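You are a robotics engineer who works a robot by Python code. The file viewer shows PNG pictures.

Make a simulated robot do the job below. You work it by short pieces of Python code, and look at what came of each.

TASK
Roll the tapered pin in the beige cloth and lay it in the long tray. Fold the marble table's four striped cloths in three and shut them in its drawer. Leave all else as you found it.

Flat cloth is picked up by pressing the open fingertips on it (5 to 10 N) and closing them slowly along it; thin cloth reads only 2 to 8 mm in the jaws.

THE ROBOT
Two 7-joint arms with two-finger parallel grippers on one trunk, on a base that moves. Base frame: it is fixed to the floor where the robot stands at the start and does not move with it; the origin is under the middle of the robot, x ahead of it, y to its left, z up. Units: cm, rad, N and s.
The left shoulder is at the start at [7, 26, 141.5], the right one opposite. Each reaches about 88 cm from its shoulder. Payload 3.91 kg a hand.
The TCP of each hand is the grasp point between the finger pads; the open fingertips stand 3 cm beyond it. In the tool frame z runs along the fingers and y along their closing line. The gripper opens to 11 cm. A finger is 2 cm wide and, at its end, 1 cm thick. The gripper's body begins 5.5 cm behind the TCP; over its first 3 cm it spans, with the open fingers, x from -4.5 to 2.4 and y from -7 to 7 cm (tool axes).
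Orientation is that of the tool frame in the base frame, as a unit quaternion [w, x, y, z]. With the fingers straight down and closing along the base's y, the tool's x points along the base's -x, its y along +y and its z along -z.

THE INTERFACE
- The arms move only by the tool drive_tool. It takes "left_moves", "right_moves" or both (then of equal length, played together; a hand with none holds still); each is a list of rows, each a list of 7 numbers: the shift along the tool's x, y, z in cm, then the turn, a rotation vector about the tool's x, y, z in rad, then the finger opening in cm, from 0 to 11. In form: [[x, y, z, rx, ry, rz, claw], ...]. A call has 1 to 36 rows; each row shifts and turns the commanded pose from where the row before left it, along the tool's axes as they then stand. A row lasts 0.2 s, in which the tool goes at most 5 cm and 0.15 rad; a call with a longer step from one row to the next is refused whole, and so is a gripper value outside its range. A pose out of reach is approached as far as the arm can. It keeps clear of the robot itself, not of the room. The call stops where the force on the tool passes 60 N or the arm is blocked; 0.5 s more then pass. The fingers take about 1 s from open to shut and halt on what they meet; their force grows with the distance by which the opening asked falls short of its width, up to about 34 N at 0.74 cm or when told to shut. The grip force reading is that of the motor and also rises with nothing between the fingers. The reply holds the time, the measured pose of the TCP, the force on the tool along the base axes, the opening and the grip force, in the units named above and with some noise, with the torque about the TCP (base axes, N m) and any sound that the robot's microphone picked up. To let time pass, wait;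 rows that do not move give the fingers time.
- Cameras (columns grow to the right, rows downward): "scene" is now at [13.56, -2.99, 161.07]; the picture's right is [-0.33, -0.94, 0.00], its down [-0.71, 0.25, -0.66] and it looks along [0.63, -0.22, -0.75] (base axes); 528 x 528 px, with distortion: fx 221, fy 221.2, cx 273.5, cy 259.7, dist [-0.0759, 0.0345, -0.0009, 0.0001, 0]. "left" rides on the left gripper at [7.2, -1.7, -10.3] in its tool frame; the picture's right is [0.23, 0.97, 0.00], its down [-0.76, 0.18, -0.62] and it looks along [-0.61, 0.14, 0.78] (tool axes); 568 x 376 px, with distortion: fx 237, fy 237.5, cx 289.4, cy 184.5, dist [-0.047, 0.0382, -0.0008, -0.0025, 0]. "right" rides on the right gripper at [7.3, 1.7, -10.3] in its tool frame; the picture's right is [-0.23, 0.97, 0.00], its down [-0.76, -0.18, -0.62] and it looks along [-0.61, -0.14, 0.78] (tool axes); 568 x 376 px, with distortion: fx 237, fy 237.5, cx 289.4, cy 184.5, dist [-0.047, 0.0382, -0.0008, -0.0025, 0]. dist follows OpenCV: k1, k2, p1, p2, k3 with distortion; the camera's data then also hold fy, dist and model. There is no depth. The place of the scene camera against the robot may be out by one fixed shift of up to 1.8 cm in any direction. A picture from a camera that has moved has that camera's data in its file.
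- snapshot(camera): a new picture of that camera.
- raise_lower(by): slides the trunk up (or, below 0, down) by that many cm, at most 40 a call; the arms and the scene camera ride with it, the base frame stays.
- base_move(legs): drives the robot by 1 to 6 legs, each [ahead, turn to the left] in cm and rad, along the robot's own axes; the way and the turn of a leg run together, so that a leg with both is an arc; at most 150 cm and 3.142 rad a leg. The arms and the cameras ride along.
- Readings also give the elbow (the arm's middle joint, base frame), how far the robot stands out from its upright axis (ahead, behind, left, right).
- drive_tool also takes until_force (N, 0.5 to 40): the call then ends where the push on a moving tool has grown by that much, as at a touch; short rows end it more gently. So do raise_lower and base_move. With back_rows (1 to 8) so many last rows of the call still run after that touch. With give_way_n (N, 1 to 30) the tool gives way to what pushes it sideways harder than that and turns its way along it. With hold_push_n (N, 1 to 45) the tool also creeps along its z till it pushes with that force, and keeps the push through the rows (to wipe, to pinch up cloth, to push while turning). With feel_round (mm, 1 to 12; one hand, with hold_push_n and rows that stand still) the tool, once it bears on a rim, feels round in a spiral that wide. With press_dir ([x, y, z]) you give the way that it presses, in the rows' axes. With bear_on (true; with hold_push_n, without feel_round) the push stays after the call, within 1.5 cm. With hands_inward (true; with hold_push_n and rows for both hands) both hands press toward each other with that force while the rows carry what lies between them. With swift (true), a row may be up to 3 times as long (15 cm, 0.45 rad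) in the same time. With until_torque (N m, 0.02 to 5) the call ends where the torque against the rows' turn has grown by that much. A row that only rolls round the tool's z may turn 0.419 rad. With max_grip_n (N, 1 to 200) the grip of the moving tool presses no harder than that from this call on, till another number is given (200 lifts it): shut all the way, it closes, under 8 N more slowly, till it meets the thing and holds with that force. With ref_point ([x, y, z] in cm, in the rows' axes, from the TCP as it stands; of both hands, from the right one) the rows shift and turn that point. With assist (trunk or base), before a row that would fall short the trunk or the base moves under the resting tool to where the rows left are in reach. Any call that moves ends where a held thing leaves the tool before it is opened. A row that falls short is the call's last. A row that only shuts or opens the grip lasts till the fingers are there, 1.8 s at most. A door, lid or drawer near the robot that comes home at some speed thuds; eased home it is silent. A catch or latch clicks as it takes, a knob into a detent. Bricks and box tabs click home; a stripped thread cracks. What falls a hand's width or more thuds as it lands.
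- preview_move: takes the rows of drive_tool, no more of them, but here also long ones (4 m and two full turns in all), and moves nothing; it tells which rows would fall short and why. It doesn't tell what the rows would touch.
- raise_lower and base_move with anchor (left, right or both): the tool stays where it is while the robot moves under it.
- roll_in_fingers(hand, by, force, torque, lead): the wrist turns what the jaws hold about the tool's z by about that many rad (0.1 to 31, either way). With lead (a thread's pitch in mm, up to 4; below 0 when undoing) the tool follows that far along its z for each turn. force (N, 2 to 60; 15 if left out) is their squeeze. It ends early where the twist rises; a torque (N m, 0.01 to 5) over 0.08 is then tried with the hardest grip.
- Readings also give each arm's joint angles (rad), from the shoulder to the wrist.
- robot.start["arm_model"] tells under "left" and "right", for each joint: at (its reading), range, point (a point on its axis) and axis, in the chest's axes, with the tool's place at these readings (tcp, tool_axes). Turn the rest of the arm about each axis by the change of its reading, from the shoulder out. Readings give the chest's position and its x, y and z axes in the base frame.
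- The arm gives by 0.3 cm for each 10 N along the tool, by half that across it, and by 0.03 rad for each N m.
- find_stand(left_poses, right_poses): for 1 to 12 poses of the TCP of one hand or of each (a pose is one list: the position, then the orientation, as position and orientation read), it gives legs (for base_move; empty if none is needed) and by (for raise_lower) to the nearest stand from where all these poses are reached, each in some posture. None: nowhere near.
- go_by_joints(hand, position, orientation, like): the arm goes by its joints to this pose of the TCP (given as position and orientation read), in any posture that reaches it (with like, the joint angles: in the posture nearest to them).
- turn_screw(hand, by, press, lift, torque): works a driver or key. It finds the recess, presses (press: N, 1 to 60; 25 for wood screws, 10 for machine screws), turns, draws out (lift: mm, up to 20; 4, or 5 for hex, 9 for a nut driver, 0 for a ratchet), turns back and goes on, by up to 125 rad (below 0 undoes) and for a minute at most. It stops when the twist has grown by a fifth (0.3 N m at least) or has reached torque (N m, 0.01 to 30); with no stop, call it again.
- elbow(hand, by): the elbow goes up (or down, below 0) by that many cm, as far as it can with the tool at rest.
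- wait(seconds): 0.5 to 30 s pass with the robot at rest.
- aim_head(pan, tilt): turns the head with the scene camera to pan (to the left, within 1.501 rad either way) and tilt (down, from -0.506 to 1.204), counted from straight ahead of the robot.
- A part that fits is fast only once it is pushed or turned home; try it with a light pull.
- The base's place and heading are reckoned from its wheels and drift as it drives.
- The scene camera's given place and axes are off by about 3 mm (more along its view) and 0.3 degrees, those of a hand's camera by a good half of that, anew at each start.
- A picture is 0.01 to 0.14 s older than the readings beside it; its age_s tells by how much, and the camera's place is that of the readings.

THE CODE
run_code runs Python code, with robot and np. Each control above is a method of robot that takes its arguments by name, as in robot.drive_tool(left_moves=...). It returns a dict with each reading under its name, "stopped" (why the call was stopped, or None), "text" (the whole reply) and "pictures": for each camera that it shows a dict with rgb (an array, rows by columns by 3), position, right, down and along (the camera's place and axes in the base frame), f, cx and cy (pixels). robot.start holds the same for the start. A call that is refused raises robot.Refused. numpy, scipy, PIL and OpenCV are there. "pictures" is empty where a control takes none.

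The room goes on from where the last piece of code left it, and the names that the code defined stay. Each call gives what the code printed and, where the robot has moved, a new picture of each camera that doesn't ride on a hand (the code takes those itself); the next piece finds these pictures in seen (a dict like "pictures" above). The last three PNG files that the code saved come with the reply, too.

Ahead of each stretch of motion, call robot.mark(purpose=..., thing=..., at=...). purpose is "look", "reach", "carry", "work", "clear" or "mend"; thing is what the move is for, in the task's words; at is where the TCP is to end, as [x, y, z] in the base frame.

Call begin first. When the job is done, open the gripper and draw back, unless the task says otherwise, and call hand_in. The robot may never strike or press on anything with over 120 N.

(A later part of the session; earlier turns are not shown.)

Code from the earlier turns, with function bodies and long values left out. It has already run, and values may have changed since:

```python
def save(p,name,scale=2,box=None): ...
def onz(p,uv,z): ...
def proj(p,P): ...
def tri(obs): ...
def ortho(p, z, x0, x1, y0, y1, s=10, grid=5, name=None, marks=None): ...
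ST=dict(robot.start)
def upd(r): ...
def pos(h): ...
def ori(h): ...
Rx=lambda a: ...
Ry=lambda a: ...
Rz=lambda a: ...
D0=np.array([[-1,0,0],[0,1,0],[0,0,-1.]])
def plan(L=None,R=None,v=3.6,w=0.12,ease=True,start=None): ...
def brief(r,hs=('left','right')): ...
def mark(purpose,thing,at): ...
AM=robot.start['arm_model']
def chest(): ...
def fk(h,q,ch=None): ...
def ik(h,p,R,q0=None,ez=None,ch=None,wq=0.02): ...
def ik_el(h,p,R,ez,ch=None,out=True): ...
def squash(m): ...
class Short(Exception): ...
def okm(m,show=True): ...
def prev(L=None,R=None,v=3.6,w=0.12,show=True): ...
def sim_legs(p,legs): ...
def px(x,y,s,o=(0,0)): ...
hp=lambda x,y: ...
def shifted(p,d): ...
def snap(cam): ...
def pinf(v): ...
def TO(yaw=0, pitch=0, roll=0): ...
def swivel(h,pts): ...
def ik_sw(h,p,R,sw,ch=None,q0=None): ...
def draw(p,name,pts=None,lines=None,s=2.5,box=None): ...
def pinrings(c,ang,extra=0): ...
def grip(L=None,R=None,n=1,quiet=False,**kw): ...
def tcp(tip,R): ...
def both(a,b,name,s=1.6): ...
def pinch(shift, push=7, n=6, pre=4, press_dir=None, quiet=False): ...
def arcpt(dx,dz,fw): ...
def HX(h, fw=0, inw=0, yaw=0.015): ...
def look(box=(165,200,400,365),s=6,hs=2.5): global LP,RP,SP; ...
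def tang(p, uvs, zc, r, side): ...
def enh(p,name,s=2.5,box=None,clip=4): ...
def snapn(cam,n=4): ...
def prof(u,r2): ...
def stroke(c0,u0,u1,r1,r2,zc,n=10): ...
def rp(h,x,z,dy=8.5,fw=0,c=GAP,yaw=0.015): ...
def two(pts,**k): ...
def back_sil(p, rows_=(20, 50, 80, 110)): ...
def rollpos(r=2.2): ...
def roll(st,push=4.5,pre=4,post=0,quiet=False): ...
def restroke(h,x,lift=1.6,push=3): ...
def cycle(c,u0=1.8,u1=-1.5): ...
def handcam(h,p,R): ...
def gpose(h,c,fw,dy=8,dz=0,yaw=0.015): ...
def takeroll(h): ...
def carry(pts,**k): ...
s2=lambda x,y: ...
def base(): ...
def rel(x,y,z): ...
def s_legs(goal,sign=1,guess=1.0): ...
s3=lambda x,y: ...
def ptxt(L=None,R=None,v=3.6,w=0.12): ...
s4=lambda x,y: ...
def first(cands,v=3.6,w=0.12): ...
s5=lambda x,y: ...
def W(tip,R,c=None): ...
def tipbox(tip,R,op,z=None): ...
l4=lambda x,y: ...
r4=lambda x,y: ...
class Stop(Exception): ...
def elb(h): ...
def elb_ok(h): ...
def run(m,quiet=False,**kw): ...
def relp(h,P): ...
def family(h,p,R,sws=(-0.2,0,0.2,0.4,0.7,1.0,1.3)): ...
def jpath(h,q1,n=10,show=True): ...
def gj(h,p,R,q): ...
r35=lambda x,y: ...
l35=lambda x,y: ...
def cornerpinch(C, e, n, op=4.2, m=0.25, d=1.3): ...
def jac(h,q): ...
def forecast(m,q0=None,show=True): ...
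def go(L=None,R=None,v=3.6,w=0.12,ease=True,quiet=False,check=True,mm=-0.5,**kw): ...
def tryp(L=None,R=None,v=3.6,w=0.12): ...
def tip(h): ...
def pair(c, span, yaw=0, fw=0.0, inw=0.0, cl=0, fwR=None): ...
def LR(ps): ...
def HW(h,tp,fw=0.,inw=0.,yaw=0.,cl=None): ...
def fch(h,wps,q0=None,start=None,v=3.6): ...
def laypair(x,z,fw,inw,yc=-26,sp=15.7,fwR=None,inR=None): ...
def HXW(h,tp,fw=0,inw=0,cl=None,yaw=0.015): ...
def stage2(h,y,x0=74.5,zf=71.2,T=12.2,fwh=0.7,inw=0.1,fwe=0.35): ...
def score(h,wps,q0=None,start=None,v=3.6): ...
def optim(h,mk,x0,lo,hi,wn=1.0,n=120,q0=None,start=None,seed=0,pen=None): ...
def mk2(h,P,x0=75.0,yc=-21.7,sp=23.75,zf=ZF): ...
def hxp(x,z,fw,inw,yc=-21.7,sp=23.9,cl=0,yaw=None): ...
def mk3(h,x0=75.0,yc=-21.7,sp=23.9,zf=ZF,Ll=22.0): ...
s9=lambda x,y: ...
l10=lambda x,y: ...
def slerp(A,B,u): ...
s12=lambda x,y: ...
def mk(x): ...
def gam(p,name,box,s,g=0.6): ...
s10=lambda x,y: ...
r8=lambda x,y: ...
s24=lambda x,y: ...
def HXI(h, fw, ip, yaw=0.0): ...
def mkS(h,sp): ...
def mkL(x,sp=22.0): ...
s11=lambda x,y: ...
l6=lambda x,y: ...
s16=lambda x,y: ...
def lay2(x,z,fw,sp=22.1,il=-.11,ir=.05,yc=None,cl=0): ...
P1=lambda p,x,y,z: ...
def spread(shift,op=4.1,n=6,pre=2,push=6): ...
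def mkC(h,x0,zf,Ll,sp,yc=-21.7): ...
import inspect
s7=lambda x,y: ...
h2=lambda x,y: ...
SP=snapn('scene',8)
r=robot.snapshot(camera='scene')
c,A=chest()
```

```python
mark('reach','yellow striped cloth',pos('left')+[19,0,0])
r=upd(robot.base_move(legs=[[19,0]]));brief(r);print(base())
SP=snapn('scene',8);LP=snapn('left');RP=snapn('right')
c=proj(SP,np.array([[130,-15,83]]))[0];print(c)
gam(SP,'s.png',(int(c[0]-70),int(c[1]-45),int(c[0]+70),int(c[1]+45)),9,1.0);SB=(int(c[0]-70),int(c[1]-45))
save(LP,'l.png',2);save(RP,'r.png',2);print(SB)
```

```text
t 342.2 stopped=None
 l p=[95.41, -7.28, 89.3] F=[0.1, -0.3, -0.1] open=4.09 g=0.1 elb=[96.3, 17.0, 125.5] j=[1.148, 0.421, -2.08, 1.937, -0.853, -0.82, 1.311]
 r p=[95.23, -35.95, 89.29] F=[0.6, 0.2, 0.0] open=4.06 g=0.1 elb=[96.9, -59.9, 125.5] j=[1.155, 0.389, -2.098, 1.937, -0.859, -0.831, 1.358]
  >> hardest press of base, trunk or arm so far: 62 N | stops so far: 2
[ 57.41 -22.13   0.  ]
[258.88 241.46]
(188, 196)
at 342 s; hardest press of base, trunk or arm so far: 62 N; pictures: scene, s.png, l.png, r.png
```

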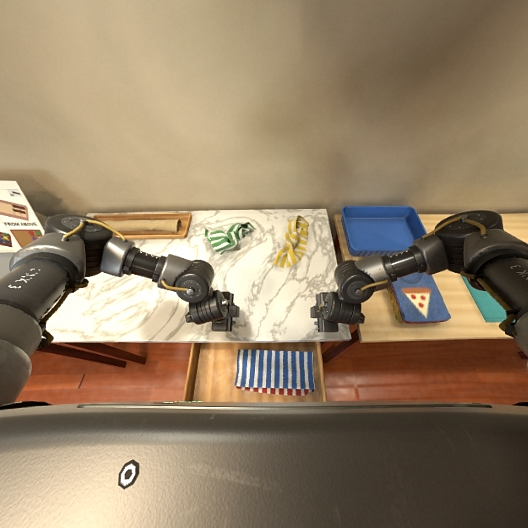

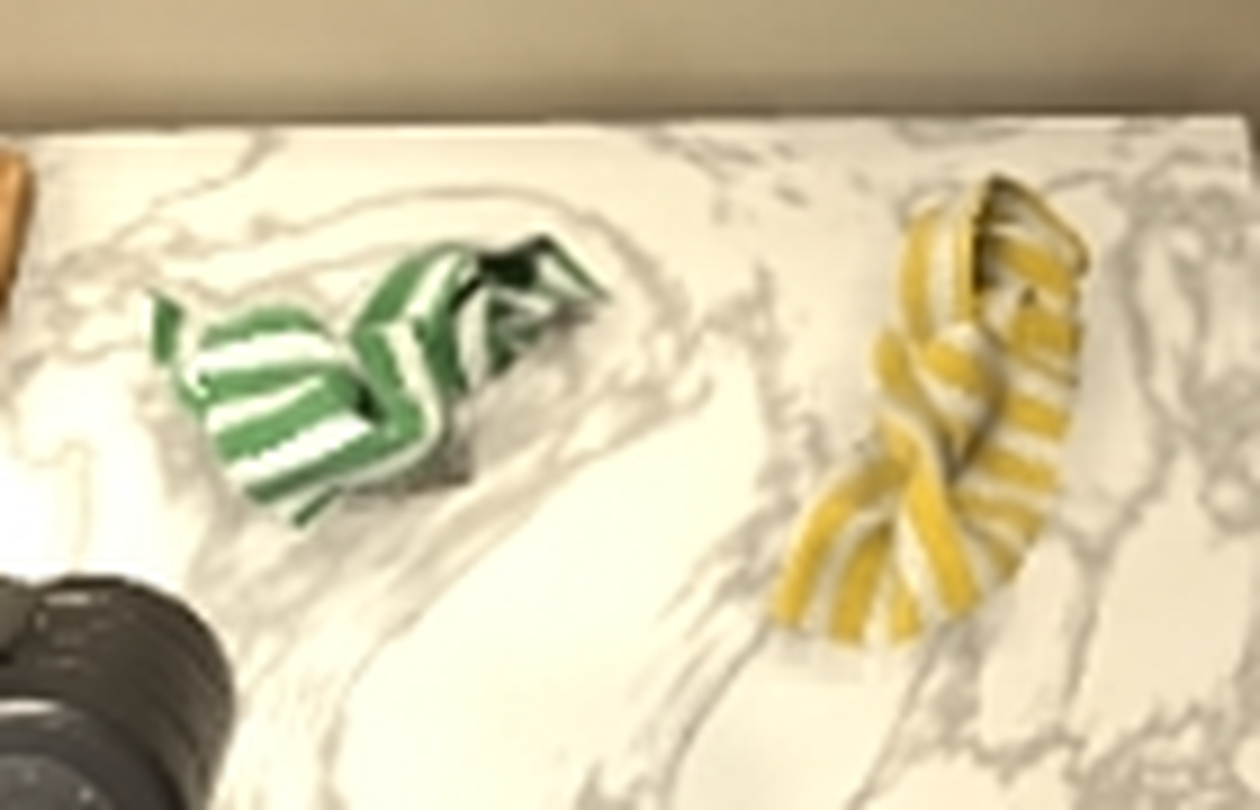

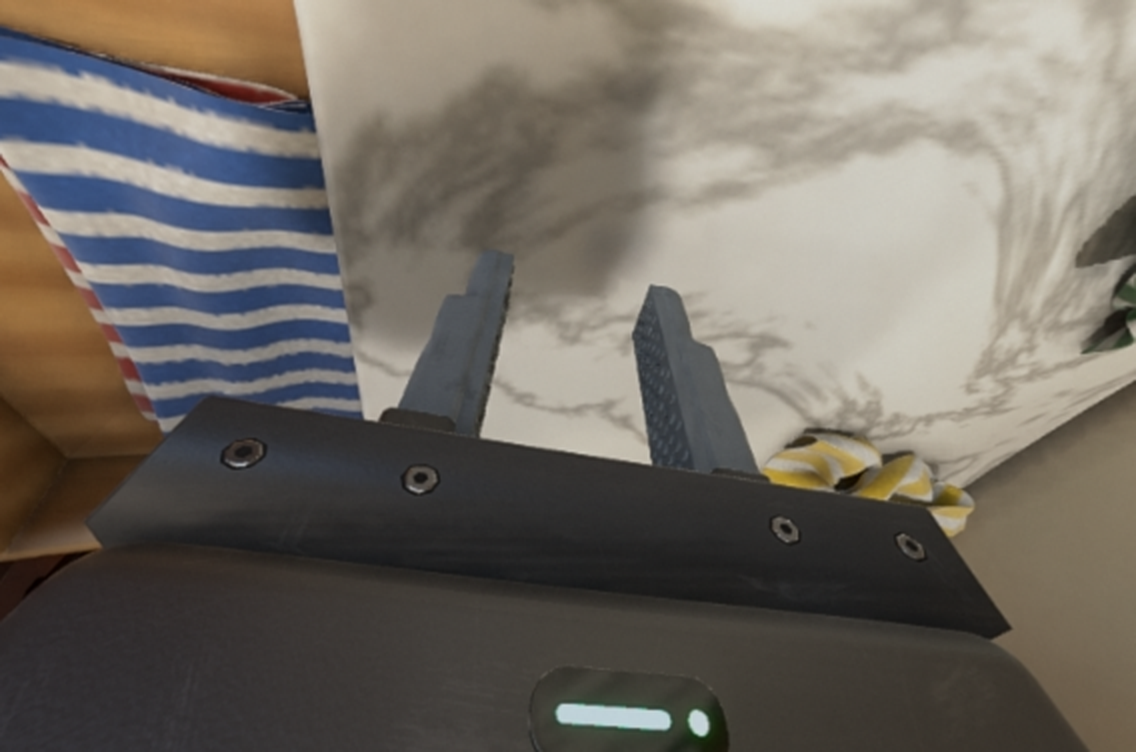

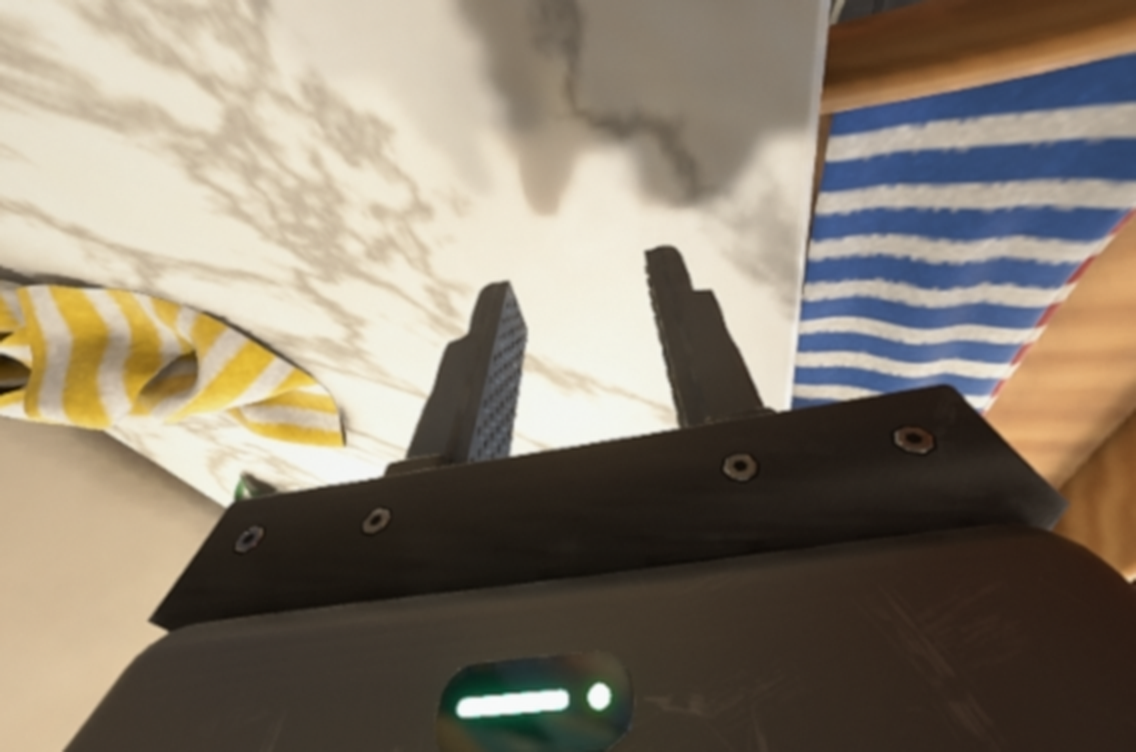

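```python
print(chest()[0],ST['robot x, y, heading'])
s9=lambda x,y:(SB[0]+x/9-.5,SB[1]+y/9-.5)
print(tri([(RP,h2(344,446)),(SP,s9(770,620))]))
gam(RP,'r.png',(0,125,190,245),6,.9)
ortho(RP,82.5,112,142,-42,-14,s=30,grid=2,name='o1.png')
ortho(SP,82.5,112,142,-42,-14,s=30,grid=2,name='o2.png');
```

```text
[ 57.78 -22.09 141.45] [57.41, -22.13, 0.001]
(array([117.87, -21.15,  83.67]), [array([-0.6,  0. ]), array([-0.1,  0.2])])
at 342 s; hardest press of base, trunk or arm so far: 62 N; pictures: r.png, o1.png, o2.png
```

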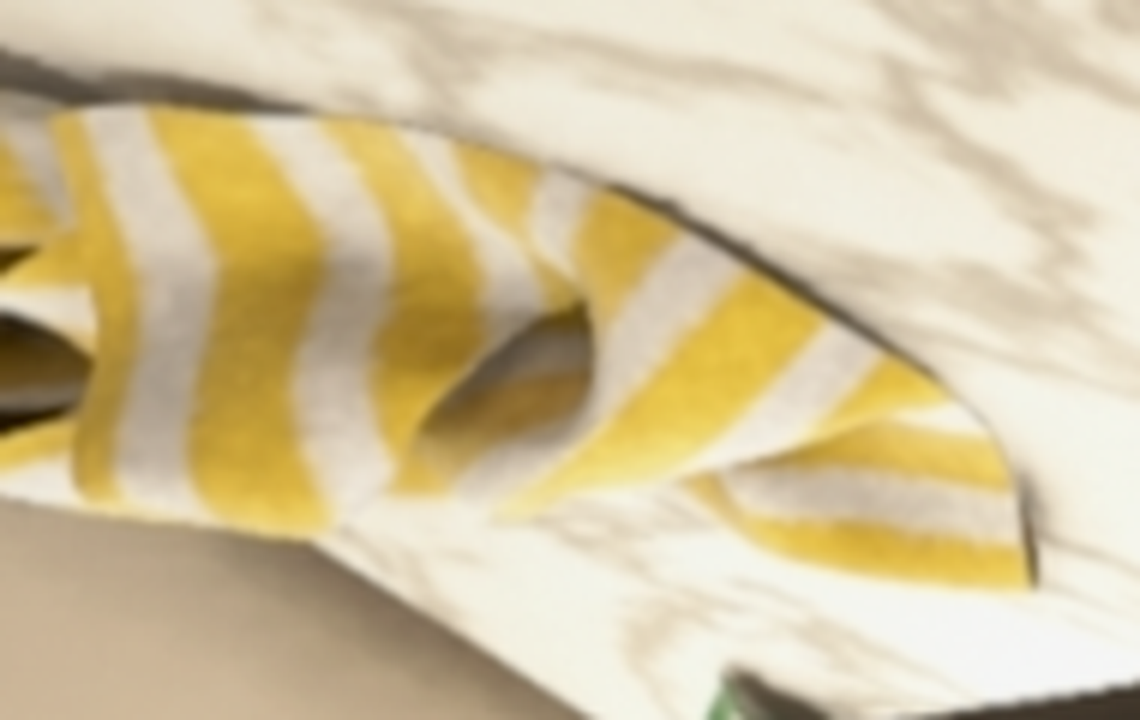

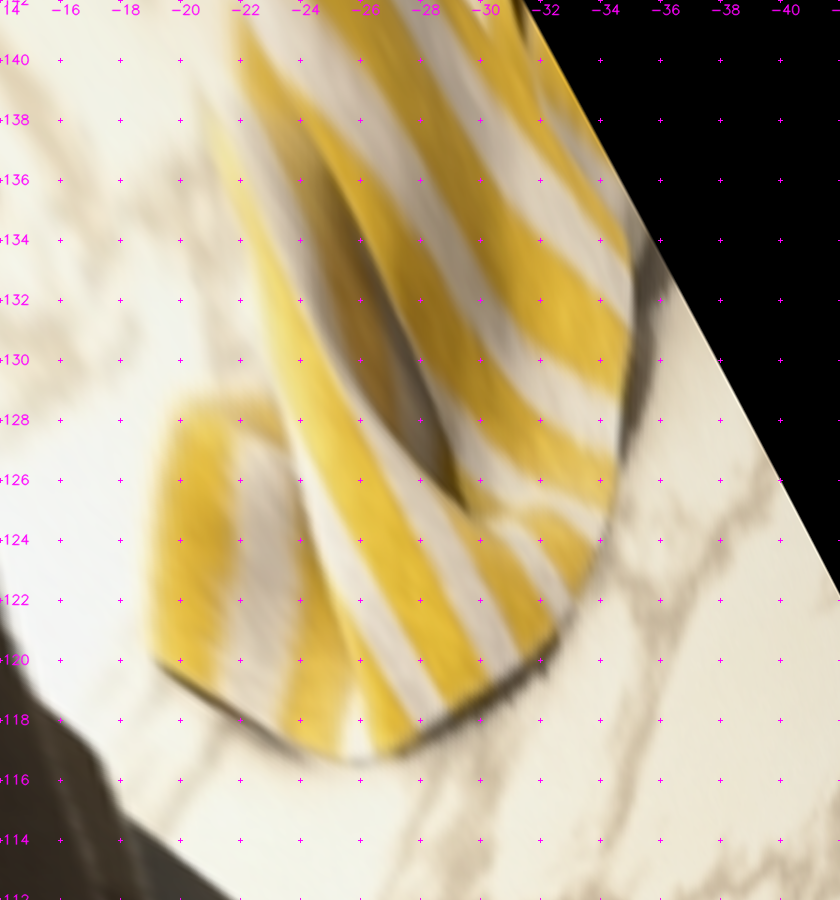

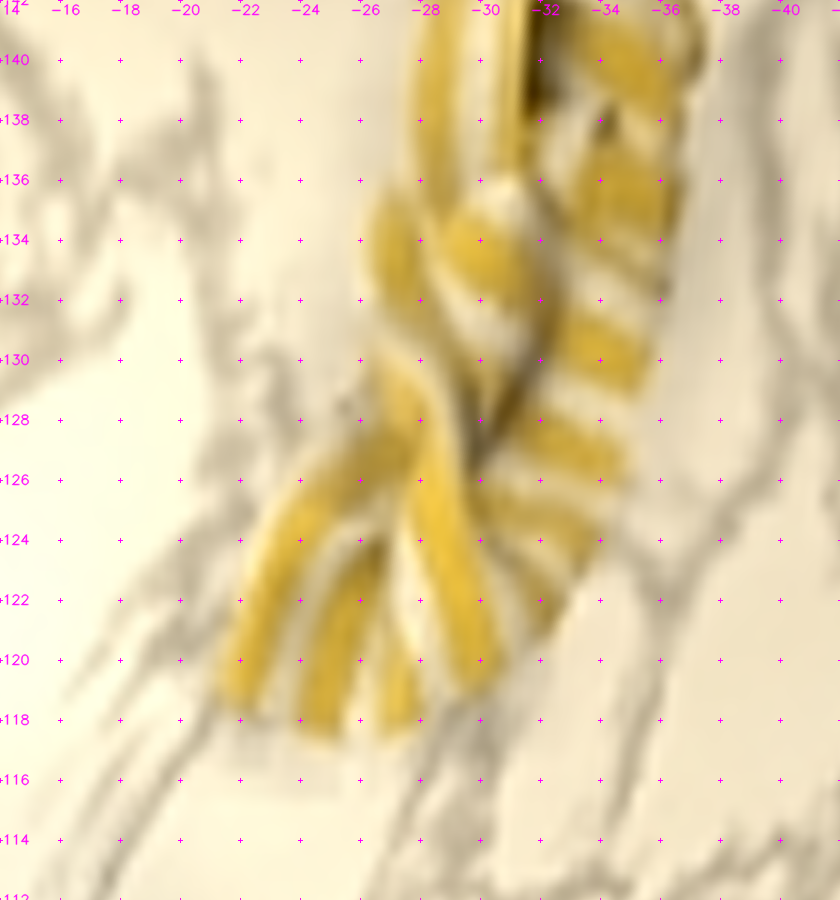

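```python
print(tri([(RP,(8.7,143.7)),(SP,s9(1078,383))]))
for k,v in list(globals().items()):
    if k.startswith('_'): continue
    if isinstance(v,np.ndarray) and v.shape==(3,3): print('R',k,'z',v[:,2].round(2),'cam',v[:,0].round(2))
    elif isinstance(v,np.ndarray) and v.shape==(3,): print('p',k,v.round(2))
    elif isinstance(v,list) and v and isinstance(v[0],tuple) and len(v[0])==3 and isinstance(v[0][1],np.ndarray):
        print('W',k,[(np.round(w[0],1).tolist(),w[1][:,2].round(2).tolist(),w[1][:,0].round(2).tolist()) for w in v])
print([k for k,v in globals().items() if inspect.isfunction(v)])
```

```text
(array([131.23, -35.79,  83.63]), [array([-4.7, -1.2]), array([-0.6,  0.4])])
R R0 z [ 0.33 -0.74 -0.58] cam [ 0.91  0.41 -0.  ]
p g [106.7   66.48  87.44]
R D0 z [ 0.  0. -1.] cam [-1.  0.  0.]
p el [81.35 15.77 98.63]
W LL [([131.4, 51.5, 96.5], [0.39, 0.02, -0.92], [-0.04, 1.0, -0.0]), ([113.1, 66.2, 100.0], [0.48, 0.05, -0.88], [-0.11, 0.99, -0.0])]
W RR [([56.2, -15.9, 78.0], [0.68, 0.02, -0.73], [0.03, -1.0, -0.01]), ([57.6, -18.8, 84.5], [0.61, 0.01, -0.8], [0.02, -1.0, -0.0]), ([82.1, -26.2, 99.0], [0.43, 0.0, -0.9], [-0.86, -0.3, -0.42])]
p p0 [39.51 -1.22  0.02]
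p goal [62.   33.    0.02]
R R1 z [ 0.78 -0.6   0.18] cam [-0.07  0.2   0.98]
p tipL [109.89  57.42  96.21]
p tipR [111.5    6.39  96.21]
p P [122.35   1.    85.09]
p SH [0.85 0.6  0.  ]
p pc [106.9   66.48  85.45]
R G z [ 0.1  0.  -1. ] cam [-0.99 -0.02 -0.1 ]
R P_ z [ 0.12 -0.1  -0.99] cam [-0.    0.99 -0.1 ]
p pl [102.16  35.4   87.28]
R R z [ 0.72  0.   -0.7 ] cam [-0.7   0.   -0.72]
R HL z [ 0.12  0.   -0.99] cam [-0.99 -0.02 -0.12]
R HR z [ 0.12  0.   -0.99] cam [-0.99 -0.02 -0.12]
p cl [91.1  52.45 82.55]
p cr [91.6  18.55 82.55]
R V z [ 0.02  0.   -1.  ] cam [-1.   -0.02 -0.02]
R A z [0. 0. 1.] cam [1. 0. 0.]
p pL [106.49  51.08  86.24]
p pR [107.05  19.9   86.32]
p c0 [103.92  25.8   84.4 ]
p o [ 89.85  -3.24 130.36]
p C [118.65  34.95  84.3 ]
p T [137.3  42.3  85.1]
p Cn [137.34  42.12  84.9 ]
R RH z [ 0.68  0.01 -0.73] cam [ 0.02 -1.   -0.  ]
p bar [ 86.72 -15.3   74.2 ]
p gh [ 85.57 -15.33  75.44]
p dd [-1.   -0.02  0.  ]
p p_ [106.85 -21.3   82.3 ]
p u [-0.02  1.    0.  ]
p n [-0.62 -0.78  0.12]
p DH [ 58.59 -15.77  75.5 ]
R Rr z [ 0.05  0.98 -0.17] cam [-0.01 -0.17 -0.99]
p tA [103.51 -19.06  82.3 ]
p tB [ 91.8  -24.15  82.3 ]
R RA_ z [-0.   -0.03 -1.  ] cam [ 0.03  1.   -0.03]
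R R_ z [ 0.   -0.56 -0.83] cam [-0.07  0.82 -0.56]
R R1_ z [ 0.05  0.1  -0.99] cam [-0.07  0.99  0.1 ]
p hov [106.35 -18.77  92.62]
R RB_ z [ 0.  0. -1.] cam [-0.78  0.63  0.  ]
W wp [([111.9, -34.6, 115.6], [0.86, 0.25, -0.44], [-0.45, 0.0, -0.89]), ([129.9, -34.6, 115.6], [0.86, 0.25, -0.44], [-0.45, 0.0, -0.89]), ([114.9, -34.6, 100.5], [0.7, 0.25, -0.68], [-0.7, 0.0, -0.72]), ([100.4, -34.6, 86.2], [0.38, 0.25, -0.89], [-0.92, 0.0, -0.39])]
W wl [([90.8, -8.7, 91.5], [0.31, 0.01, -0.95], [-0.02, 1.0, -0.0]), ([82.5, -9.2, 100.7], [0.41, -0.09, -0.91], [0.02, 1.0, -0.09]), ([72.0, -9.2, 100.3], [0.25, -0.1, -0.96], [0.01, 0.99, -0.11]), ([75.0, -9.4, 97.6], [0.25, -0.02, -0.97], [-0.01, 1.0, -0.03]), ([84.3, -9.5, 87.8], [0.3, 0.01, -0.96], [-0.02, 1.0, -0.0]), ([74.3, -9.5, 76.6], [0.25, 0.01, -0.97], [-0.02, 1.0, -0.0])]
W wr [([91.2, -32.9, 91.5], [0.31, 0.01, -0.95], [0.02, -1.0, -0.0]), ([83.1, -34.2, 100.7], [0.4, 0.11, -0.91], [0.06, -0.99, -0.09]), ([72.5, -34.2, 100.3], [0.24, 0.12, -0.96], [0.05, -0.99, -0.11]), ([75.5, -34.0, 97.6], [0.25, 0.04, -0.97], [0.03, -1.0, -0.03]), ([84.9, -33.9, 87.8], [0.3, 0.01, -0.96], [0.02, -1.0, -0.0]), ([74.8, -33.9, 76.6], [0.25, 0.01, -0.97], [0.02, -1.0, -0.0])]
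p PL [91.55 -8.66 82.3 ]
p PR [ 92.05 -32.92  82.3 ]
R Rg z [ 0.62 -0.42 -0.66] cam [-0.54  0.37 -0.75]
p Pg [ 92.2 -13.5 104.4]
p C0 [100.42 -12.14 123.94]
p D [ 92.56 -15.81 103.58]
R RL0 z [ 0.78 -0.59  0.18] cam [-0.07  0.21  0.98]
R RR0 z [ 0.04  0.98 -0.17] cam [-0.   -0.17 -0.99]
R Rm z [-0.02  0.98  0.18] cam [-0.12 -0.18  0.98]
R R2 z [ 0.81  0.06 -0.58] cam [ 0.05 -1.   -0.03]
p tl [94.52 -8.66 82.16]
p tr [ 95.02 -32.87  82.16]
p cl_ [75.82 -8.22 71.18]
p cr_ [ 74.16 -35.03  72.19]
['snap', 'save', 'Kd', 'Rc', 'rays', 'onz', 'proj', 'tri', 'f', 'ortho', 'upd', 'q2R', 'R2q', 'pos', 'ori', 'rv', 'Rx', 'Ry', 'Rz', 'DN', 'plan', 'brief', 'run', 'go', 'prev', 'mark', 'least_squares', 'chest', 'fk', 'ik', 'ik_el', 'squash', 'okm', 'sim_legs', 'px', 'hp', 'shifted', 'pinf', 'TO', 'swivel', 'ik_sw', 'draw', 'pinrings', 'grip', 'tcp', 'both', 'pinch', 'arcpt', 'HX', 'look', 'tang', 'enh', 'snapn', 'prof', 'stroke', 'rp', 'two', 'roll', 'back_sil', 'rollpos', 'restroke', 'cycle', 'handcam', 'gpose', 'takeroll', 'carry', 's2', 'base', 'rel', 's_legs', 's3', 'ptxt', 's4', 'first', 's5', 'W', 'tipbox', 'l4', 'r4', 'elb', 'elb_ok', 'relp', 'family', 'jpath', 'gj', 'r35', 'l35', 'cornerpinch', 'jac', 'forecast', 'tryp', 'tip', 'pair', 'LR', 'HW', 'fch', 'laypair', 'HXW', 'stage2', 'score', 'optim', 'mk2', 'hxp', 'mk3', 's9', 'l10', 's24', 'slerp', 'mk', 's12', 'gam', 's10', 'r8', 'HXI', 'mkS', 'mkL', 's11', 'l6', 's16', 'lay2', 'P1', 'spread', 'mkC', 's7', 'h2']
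at 342 s; hardest press of base, trunk or arm so far: 62 N; pictures: none, as the robot has not moved
```

```python
RA=HX('left',.7,0,-.25)
for R_ in (HX('left',.7,0,-.25),HX('left',.6,0,-.25),HX('left',.7,.1,-.25),HX('left',.8,0,-.25)):
    hov=np.array([115.2,-21.5,88.0])
    L=[W([104,-13,90],slerp(ori('left'),R_,.5),4.0),W(hov,R_,4.0),W([119.6,-22.6,83.6],R_,4.0)]
    tryp(L=L)
```

```text
10 every row is in reach
  fc left margin 4.8 at [ 40.49  21.81 123.47] end [ 40.49  21.81 123.47] q [ 1.13 -0.05 -2.24  1.05 -0.33 -0.64  0.78] err 0.01
10 every row is in reach
  fc left margin 4.3 at [ 40.63  21.33 123.85] end [ 40.63  21.33 123.85] q [ 1.13 -0.06 -2.16  0.99 -0.46 -0.54  0.77] err 0.01
10 every row is in reach
  fc left margin 7.4 at [ 40.46  24.42 122.99] end [ 40.46  24.42 122.99] q [ 1.11  0.02 -2.21  1.08 -0.21 -0.57  0.65] err 0.01
10 every row is in reach
  fc left margin 4.6 at [ 40.28  21.58 123.14] end [ 40.28  21.58 123.14] q [ 1.12 -0.06 -2.35  1.07 -0.2  -0.73  0.8 ] err 0.01
at 342 s; hardest press of base, trunk or arm so far: 62 N; pictures: scene
```

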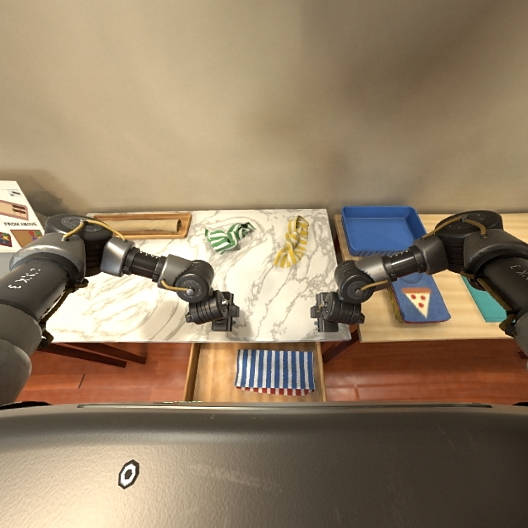

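```python
RA=HX('left',.7,0.03,-.25)
hov=np.array([115.0,-21.3,87.3])
L=[W([104,-13,89.5],slerp(ori('left'),RA,.5),4.0),W(hov,RA,4.0)]
mark('reach','yellow striped cloth',L[-1][0])
r=go(L=L)
LP=snapn('left');RP=snapn('right');SP=snapn('scene')
save(LP,'l.png',2.2);gam(RP,'r.png',(60,125,250,255),6,.9)
```

```text
t 344.4 stopped=None
 l p=[112.9, -20.75, 89.75] F=[-0.4, -0.4, 0.0] open=4.09 g=0.0 elb=[99.0, 4.3, 126.0] j=[1.196, 0.073, -2.19, 1.398, -0.386, -0.838, 0.812]
  >> left joints allow a turn about the tool's z of: [4.189, -4.363] | hardest press of base, trunk or arm so far: 62 N | stops so far: 2
at 344 s; hardest press of base, trunk or arm so far: 62 N; pictures: scene, l.png, r.png
```

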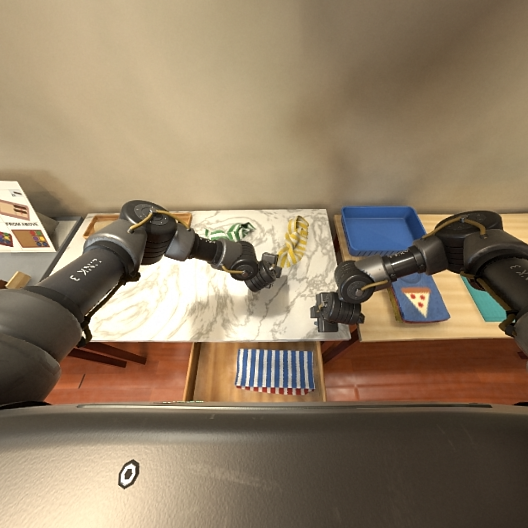

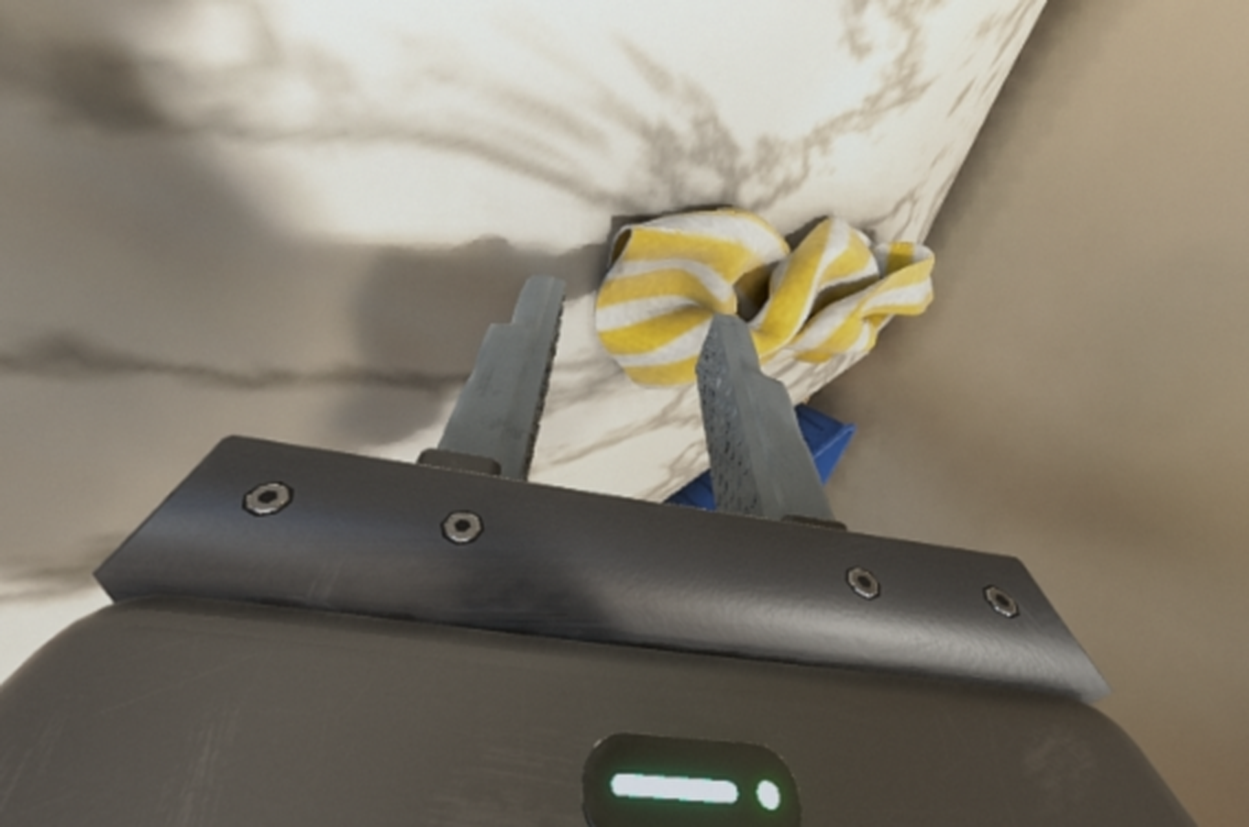

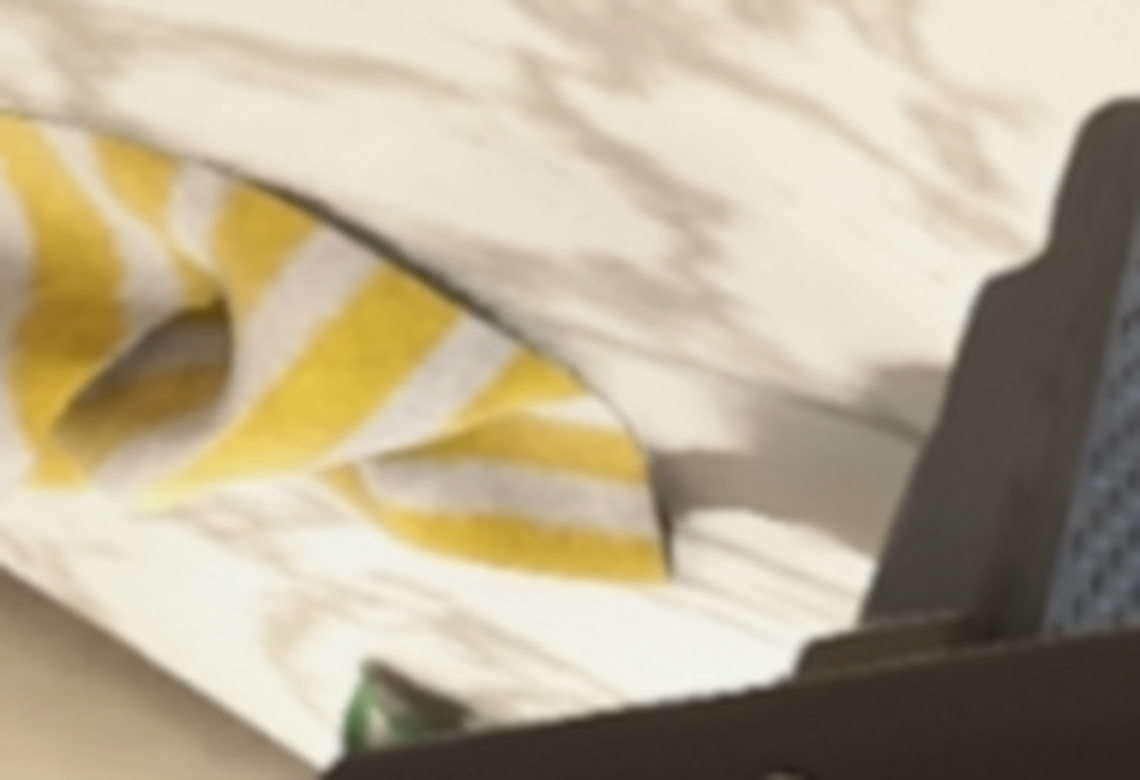

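```python
LP=snapn('left',8)
gam(LP,'l.png',(255,80,385,185),10,.7)
l10=lambda x,y:(255+x/10-.5,80+y/10-.5)
```

```text
at 344 s; hardest press of base, trunk or arm so far: 62 N; pictures: l.png
```

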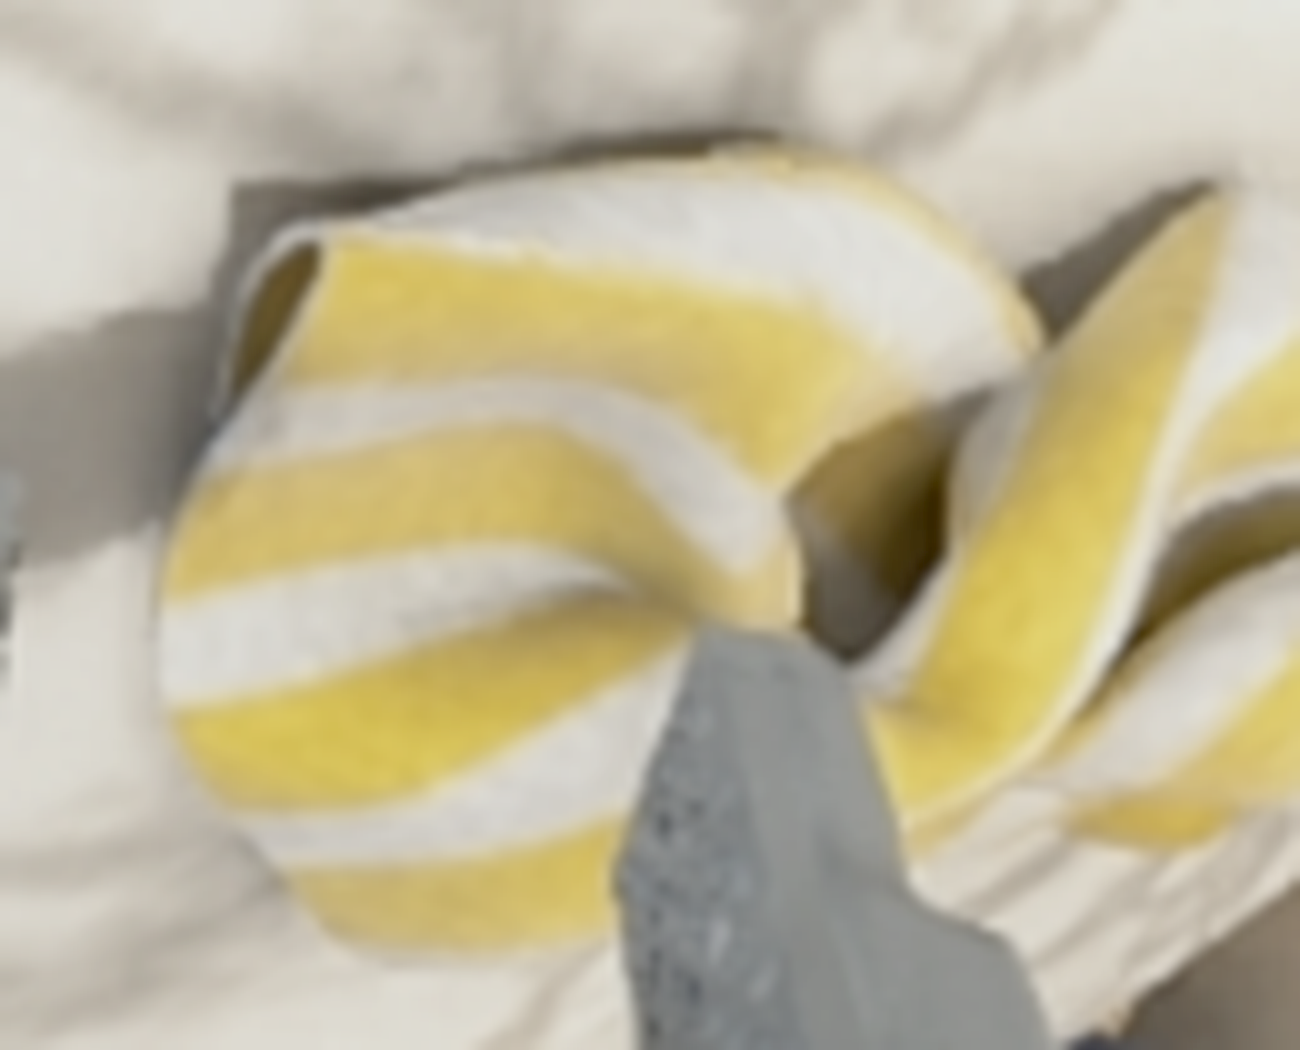

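```python
r6=lambda x,y:(60+x/6-.5,125+y/6-.5)
for nm,a,b in (('loop top',(325,240),(668,578)),('y1/w1',(275,378),(660,535)),('w1/y2',(205,478),(648,480)),('y2/w2',(163,605),(632,432)),('w2/y3',(172,712),(588,392))):
    print(nm,tri([(LP,l10(*a)),(RP,r6(*b))]))
for a in ((285,240),(240,300),(222,380),(215,415),(236,185),(420,180),(750,135),(1040,330)):
    print(a,[onz(LP,[l10(*a)],z)[0].round(2) for z in (82.4,83.0,83.6)])
print(LP['position'])
```

```text
loop top (array([117.74, -21.22,  83.63]), [array([-0.1, -0. ]), array([-0.1,  0. ])])
y1/w1 (array([117.41, -22.46,  83.31]), [array([-1.1, -0.4]), array([-0.7,  0.2])])
w1/y2 (array([117.22, -23.74,  82.67]), [array([-0.5, -0.2]), array([-0.3,  0.1])])
y2/w2 (array([116.89, -25.11,  82.41]), [array([-0.7, -0.3]), array([-0.5,  0.2])])
w2/y3 (array([117.02, -26.46,  82.42]), [array([-0.1, -0. ]), array([-0.,  0.])])
(285, 240) [array([118.33, -22.01,  82.4 ]), array([117.85, -21.57,  83.  ]), array([117.38, -21.12,  83.6 ])]
(240, 300) [array([117.86, -22.41,  82.4 ]), array([117.41, -21.94,  83.  ]), array([116.95, -21.48,  83.6 ])]
(222, 380) [array([117.66, -23.1 ,  82.4 ]), array([117.22, -22.61,  83.  ]), array([116.78, -22.12,  83.6 ])]
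(215, 415) [array([117.59, -23.42,  82.4 ]), array([117.15, -22.92,  83.  ]), array([116.71, -22.41,  83.6 ])]
(236, 185) [array([117.82, -21.36,  82.4 ]), array([117.37, -20.94,  83.  ]), array([116.92, -20.52,  83.6 ])]
(420, 180) [array([119.79, -21.94,  82.4 ]), array([119.25, -21.5 ,  83.  ]), array([118.72, -21.06,  83.6 ])]
(750, 135) [array([124. , -22.8,  82.4]), array([123.29, -22.32,  83.  ]), array([122.57, -21.84,  83.6 ])]
(1040, 330) [array([129.97, -27.09,  82.4 ]), array([129.  , -26.43,  83.  ]), array([128.03, -25.77,  83.6 ])]
[107.24 -11.59  96.49]
at 344 s; hardest press of base, trunk or arm so far: 62 N; pictures: none, as the robot has not moved
```

```python
def curve(pa,ua,pb,ub):
    ub=np.array(ub,float);t=np.linspace(0,len(ub)-1,200);B=np.c_[np.interp(t,range(len(ub)),ub[:,0]),np.interp(t,range(len(ub)),ub[:,1])]
    out=[]
    for a in ua:
        res=[tri([(pa,a),(pb,b)]) for b in B];e=[np.linalg.norm(x[1][0]) for x in res];i=int(np.argmin(e));out.append(np.r_[res[i][0],e[i]])
    return np.array(out)
print(curve(LP,[l10(*a) for a in ((280,380),(400,378),(500,375),(600,385),(680,420))],RP,[r6(*b) for b in ((660,535),(560,522),(470,515),(410,505),(365,470))]).round(2))
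def CU(fw,yaw,roll=0): # camera-up hand: closing sideways, fingers leaning forward by fw
    return Rz(yaw)@Ry(-fw)@D0@Rz(np.pi+roll)
for yaw in (-.17,-.3,-.4):
  for fw in (.65,.8):
    RG=CU(fw,yaw);g=np.array([120.0,-22.1,83.3])
    L=[W([117.3,-21.6,87.3],slerp(ori('left'),RG,.85),3.6),W(g+[-.6,0,2.2],RG,3.6),W(g,RG,3.6)]
    print(yaw,fw,RG[:,0].round(2));tryp(L=L)
```

```text
[[117.57 -22.57  83.32   0.  ]
 [118.73 -22.92  83.47   0.1 ]
 [119.78 -23.22  83.6    0.1 ]
 [120.8  -23.59  83.83   0.1 ]
 [121.62 -24.12  84.13   0.  ]]
-0.17 0.65 [ 0.78 -0.13  0.61]
15 every row is in reach
  fc left margin -0.5 at [ 40.42  16.47 126.35] end [ 40.42  16.47 126.35] q [ 1.21 -0.21 -2.54  0.96 -0.42 -0.47 -0.36] err 0.00
-0.17 0.8 [ 0.69 -0.12  0.72]
15 every row is in reach
  fc left margin 0.5 at [ 39.89  17.5  124.67] end [ 39.89  17.5  124.67] q [ 1.17 -0.18 -2.54  1.   -0.32 -0.69 -0.42] err 0.01
-0.3 0.65 [ 0.76 -0.24  0.61]
16 every row is in reach
  fc left margin 1.4 at [ 41.01  18.38 126.57] end [ 41.01  18.38 126.57] q [ 1.23 -0.16 -2.54  1.   -0.31 -0.45 -0.53] err 0.00
-0.3 0.8 [ 0.67 -0.21  0.72]
16 every row is in reach
  fc left margin 2.8 at [ 40.46  19.78 124.8 ] end [ 40.46  19.78 124.8 ] q [ 1.18 -0.12 -2.54  1.04 -0.16 -0.65 -0.62] err 0.01
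-0.4 0.65 [ 0.73 -0.31  0.61]
17 every row is in reach
  fc left margin 2.7 at [ 41.3   19.72 126.62] end [ 41.3   19.72 126.62] q [ 1.23 -0.12 -2.55  1.02 -0.22 -0.42 -0.65] err 0.00
-0.4 0.8 [ 0.64 -0.27  0.72]
17 every row is in reach
  fc left margin 4.1 at [ 42.79  21.14 129.93] end [ 40.68  21.44 124.68] q [ 1.17 -0.08 -2.54  1.05 -0.05 -0.6  -0.77] err 0.01
at 344 s; hardest press of base, trunk or arm so far: 62 N; pictures: scene
```

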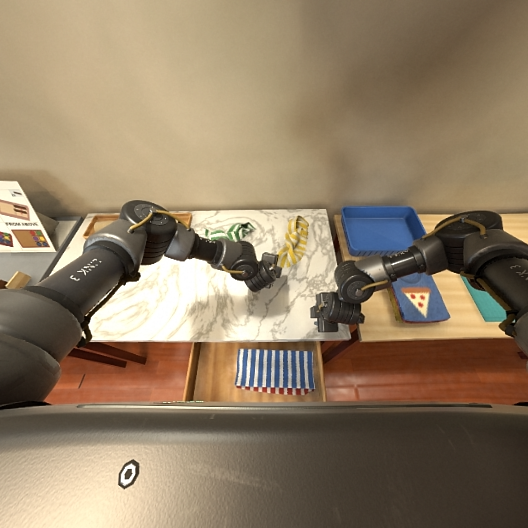

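```python
RG=CU(.75,-.35);g=np.array([119.7,-22.2,83.35])
L=[W([117.2,-21.5,87.2],slerp(ori('left'),RG,.85),3.6),W(g+[-.5,.15,2.2],RG,3.6),W(g,RG,3.6)]
mark('reach','yellow striped cloth',L[-1][0])
r=go(L=L,v=[3,2,1],w=.14)
LP=snapn('left');RP=snapn('right')
gam(LP,'l.png',(170,60,400,240),5,.8);gam(RP,'r.png',(60,125,250,255),6,.9)
```

```text
t 347.9 stopped=None
 l p=[117.75, -21.51, 85.53] F=[-0.2, -0.3, 0.1] open=3.80 g=0.0 elb=[96.8, 2.7, 121.8] j=[1.073, 0.031, -2.176, 1.063, -0.157, -0.627, -1.072]
  >> left joints allow a turn about the tool's z of: [2.269, -3.665] | hardest press of base, trunk or arm so far: 62 N | stops so far: 2
at 348 s; hardest press of base, trunk or arm so far: 62 N; pictures: scene, l.png, r.png
```

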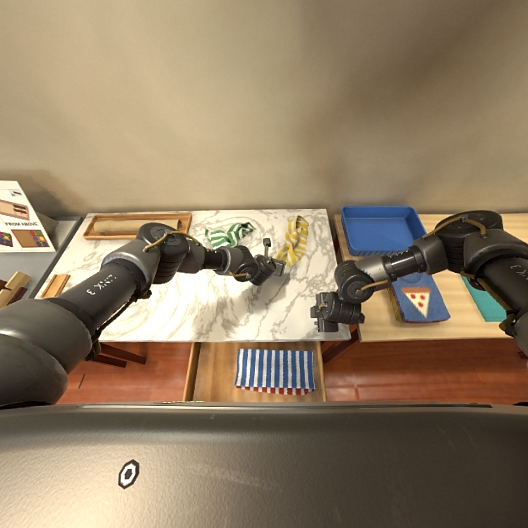

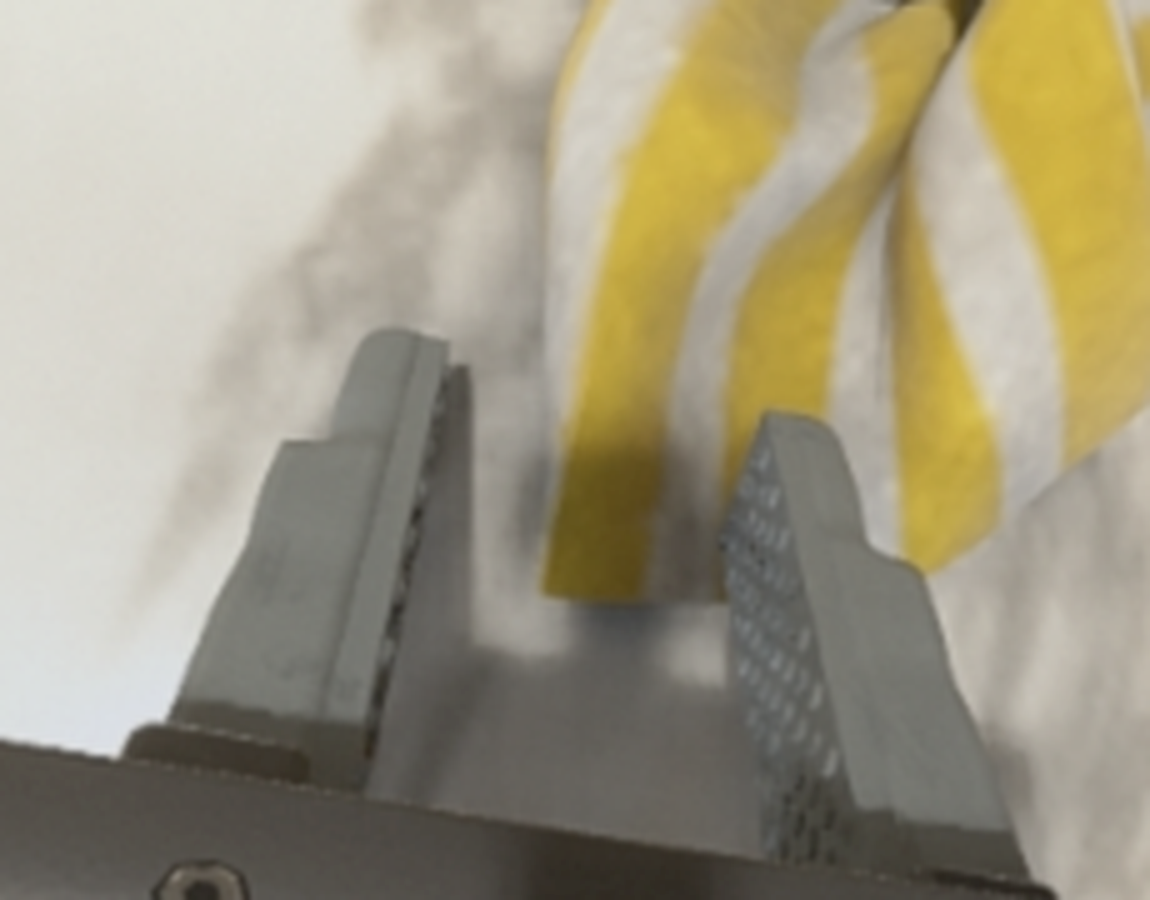

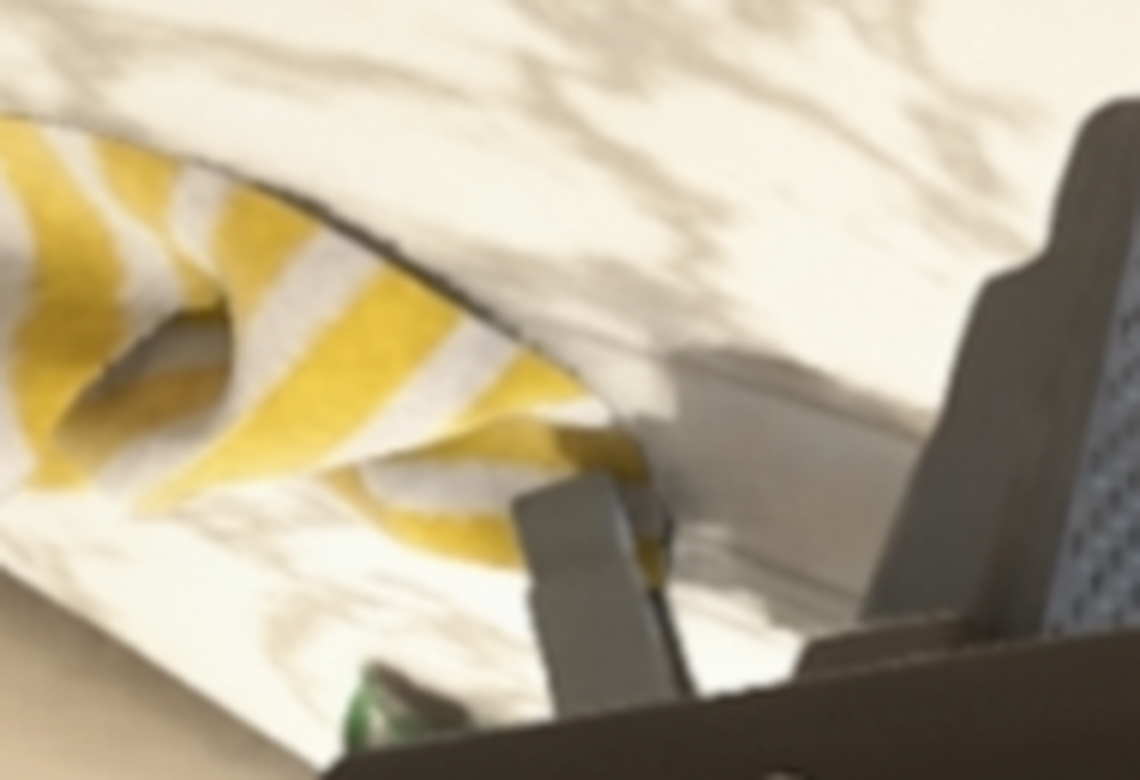

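```python
mark('reach','yellow striped cloth',pos('left')+[0,0,-.5])
r=pinch({'left':[0,0,0]},push=5,n=6,pre=2,press_dir=ori('left').T@[0,0,-1])
LP=snapn('left');RP=snapn('right')
gam(LP,'l.png',(170,60,400,240),5,.8);gam(RP,'r.png',(60,125,250,255),6,.9)
```

```text
t 355.2 stopped=None
 l p=[117.78, -21.53, 85.04] F=[-0.3, 0.1, 5.2] open=0.64 g=4.6 elb=[96.5, 2.4, 121.41] j=[1.061, 0.026, -2.187, 1.037, -0.131, -0.614, -1.077]
  >> left joints allow a turn about the tool's z of: [2.269, -3.665] | hardest press of base, trunk or arm so far: 62 N | stops so far: 2
at 355 s; hardest press of base, trunk or arm so far: 62 N; pictures: scene, l.png, r.png
```

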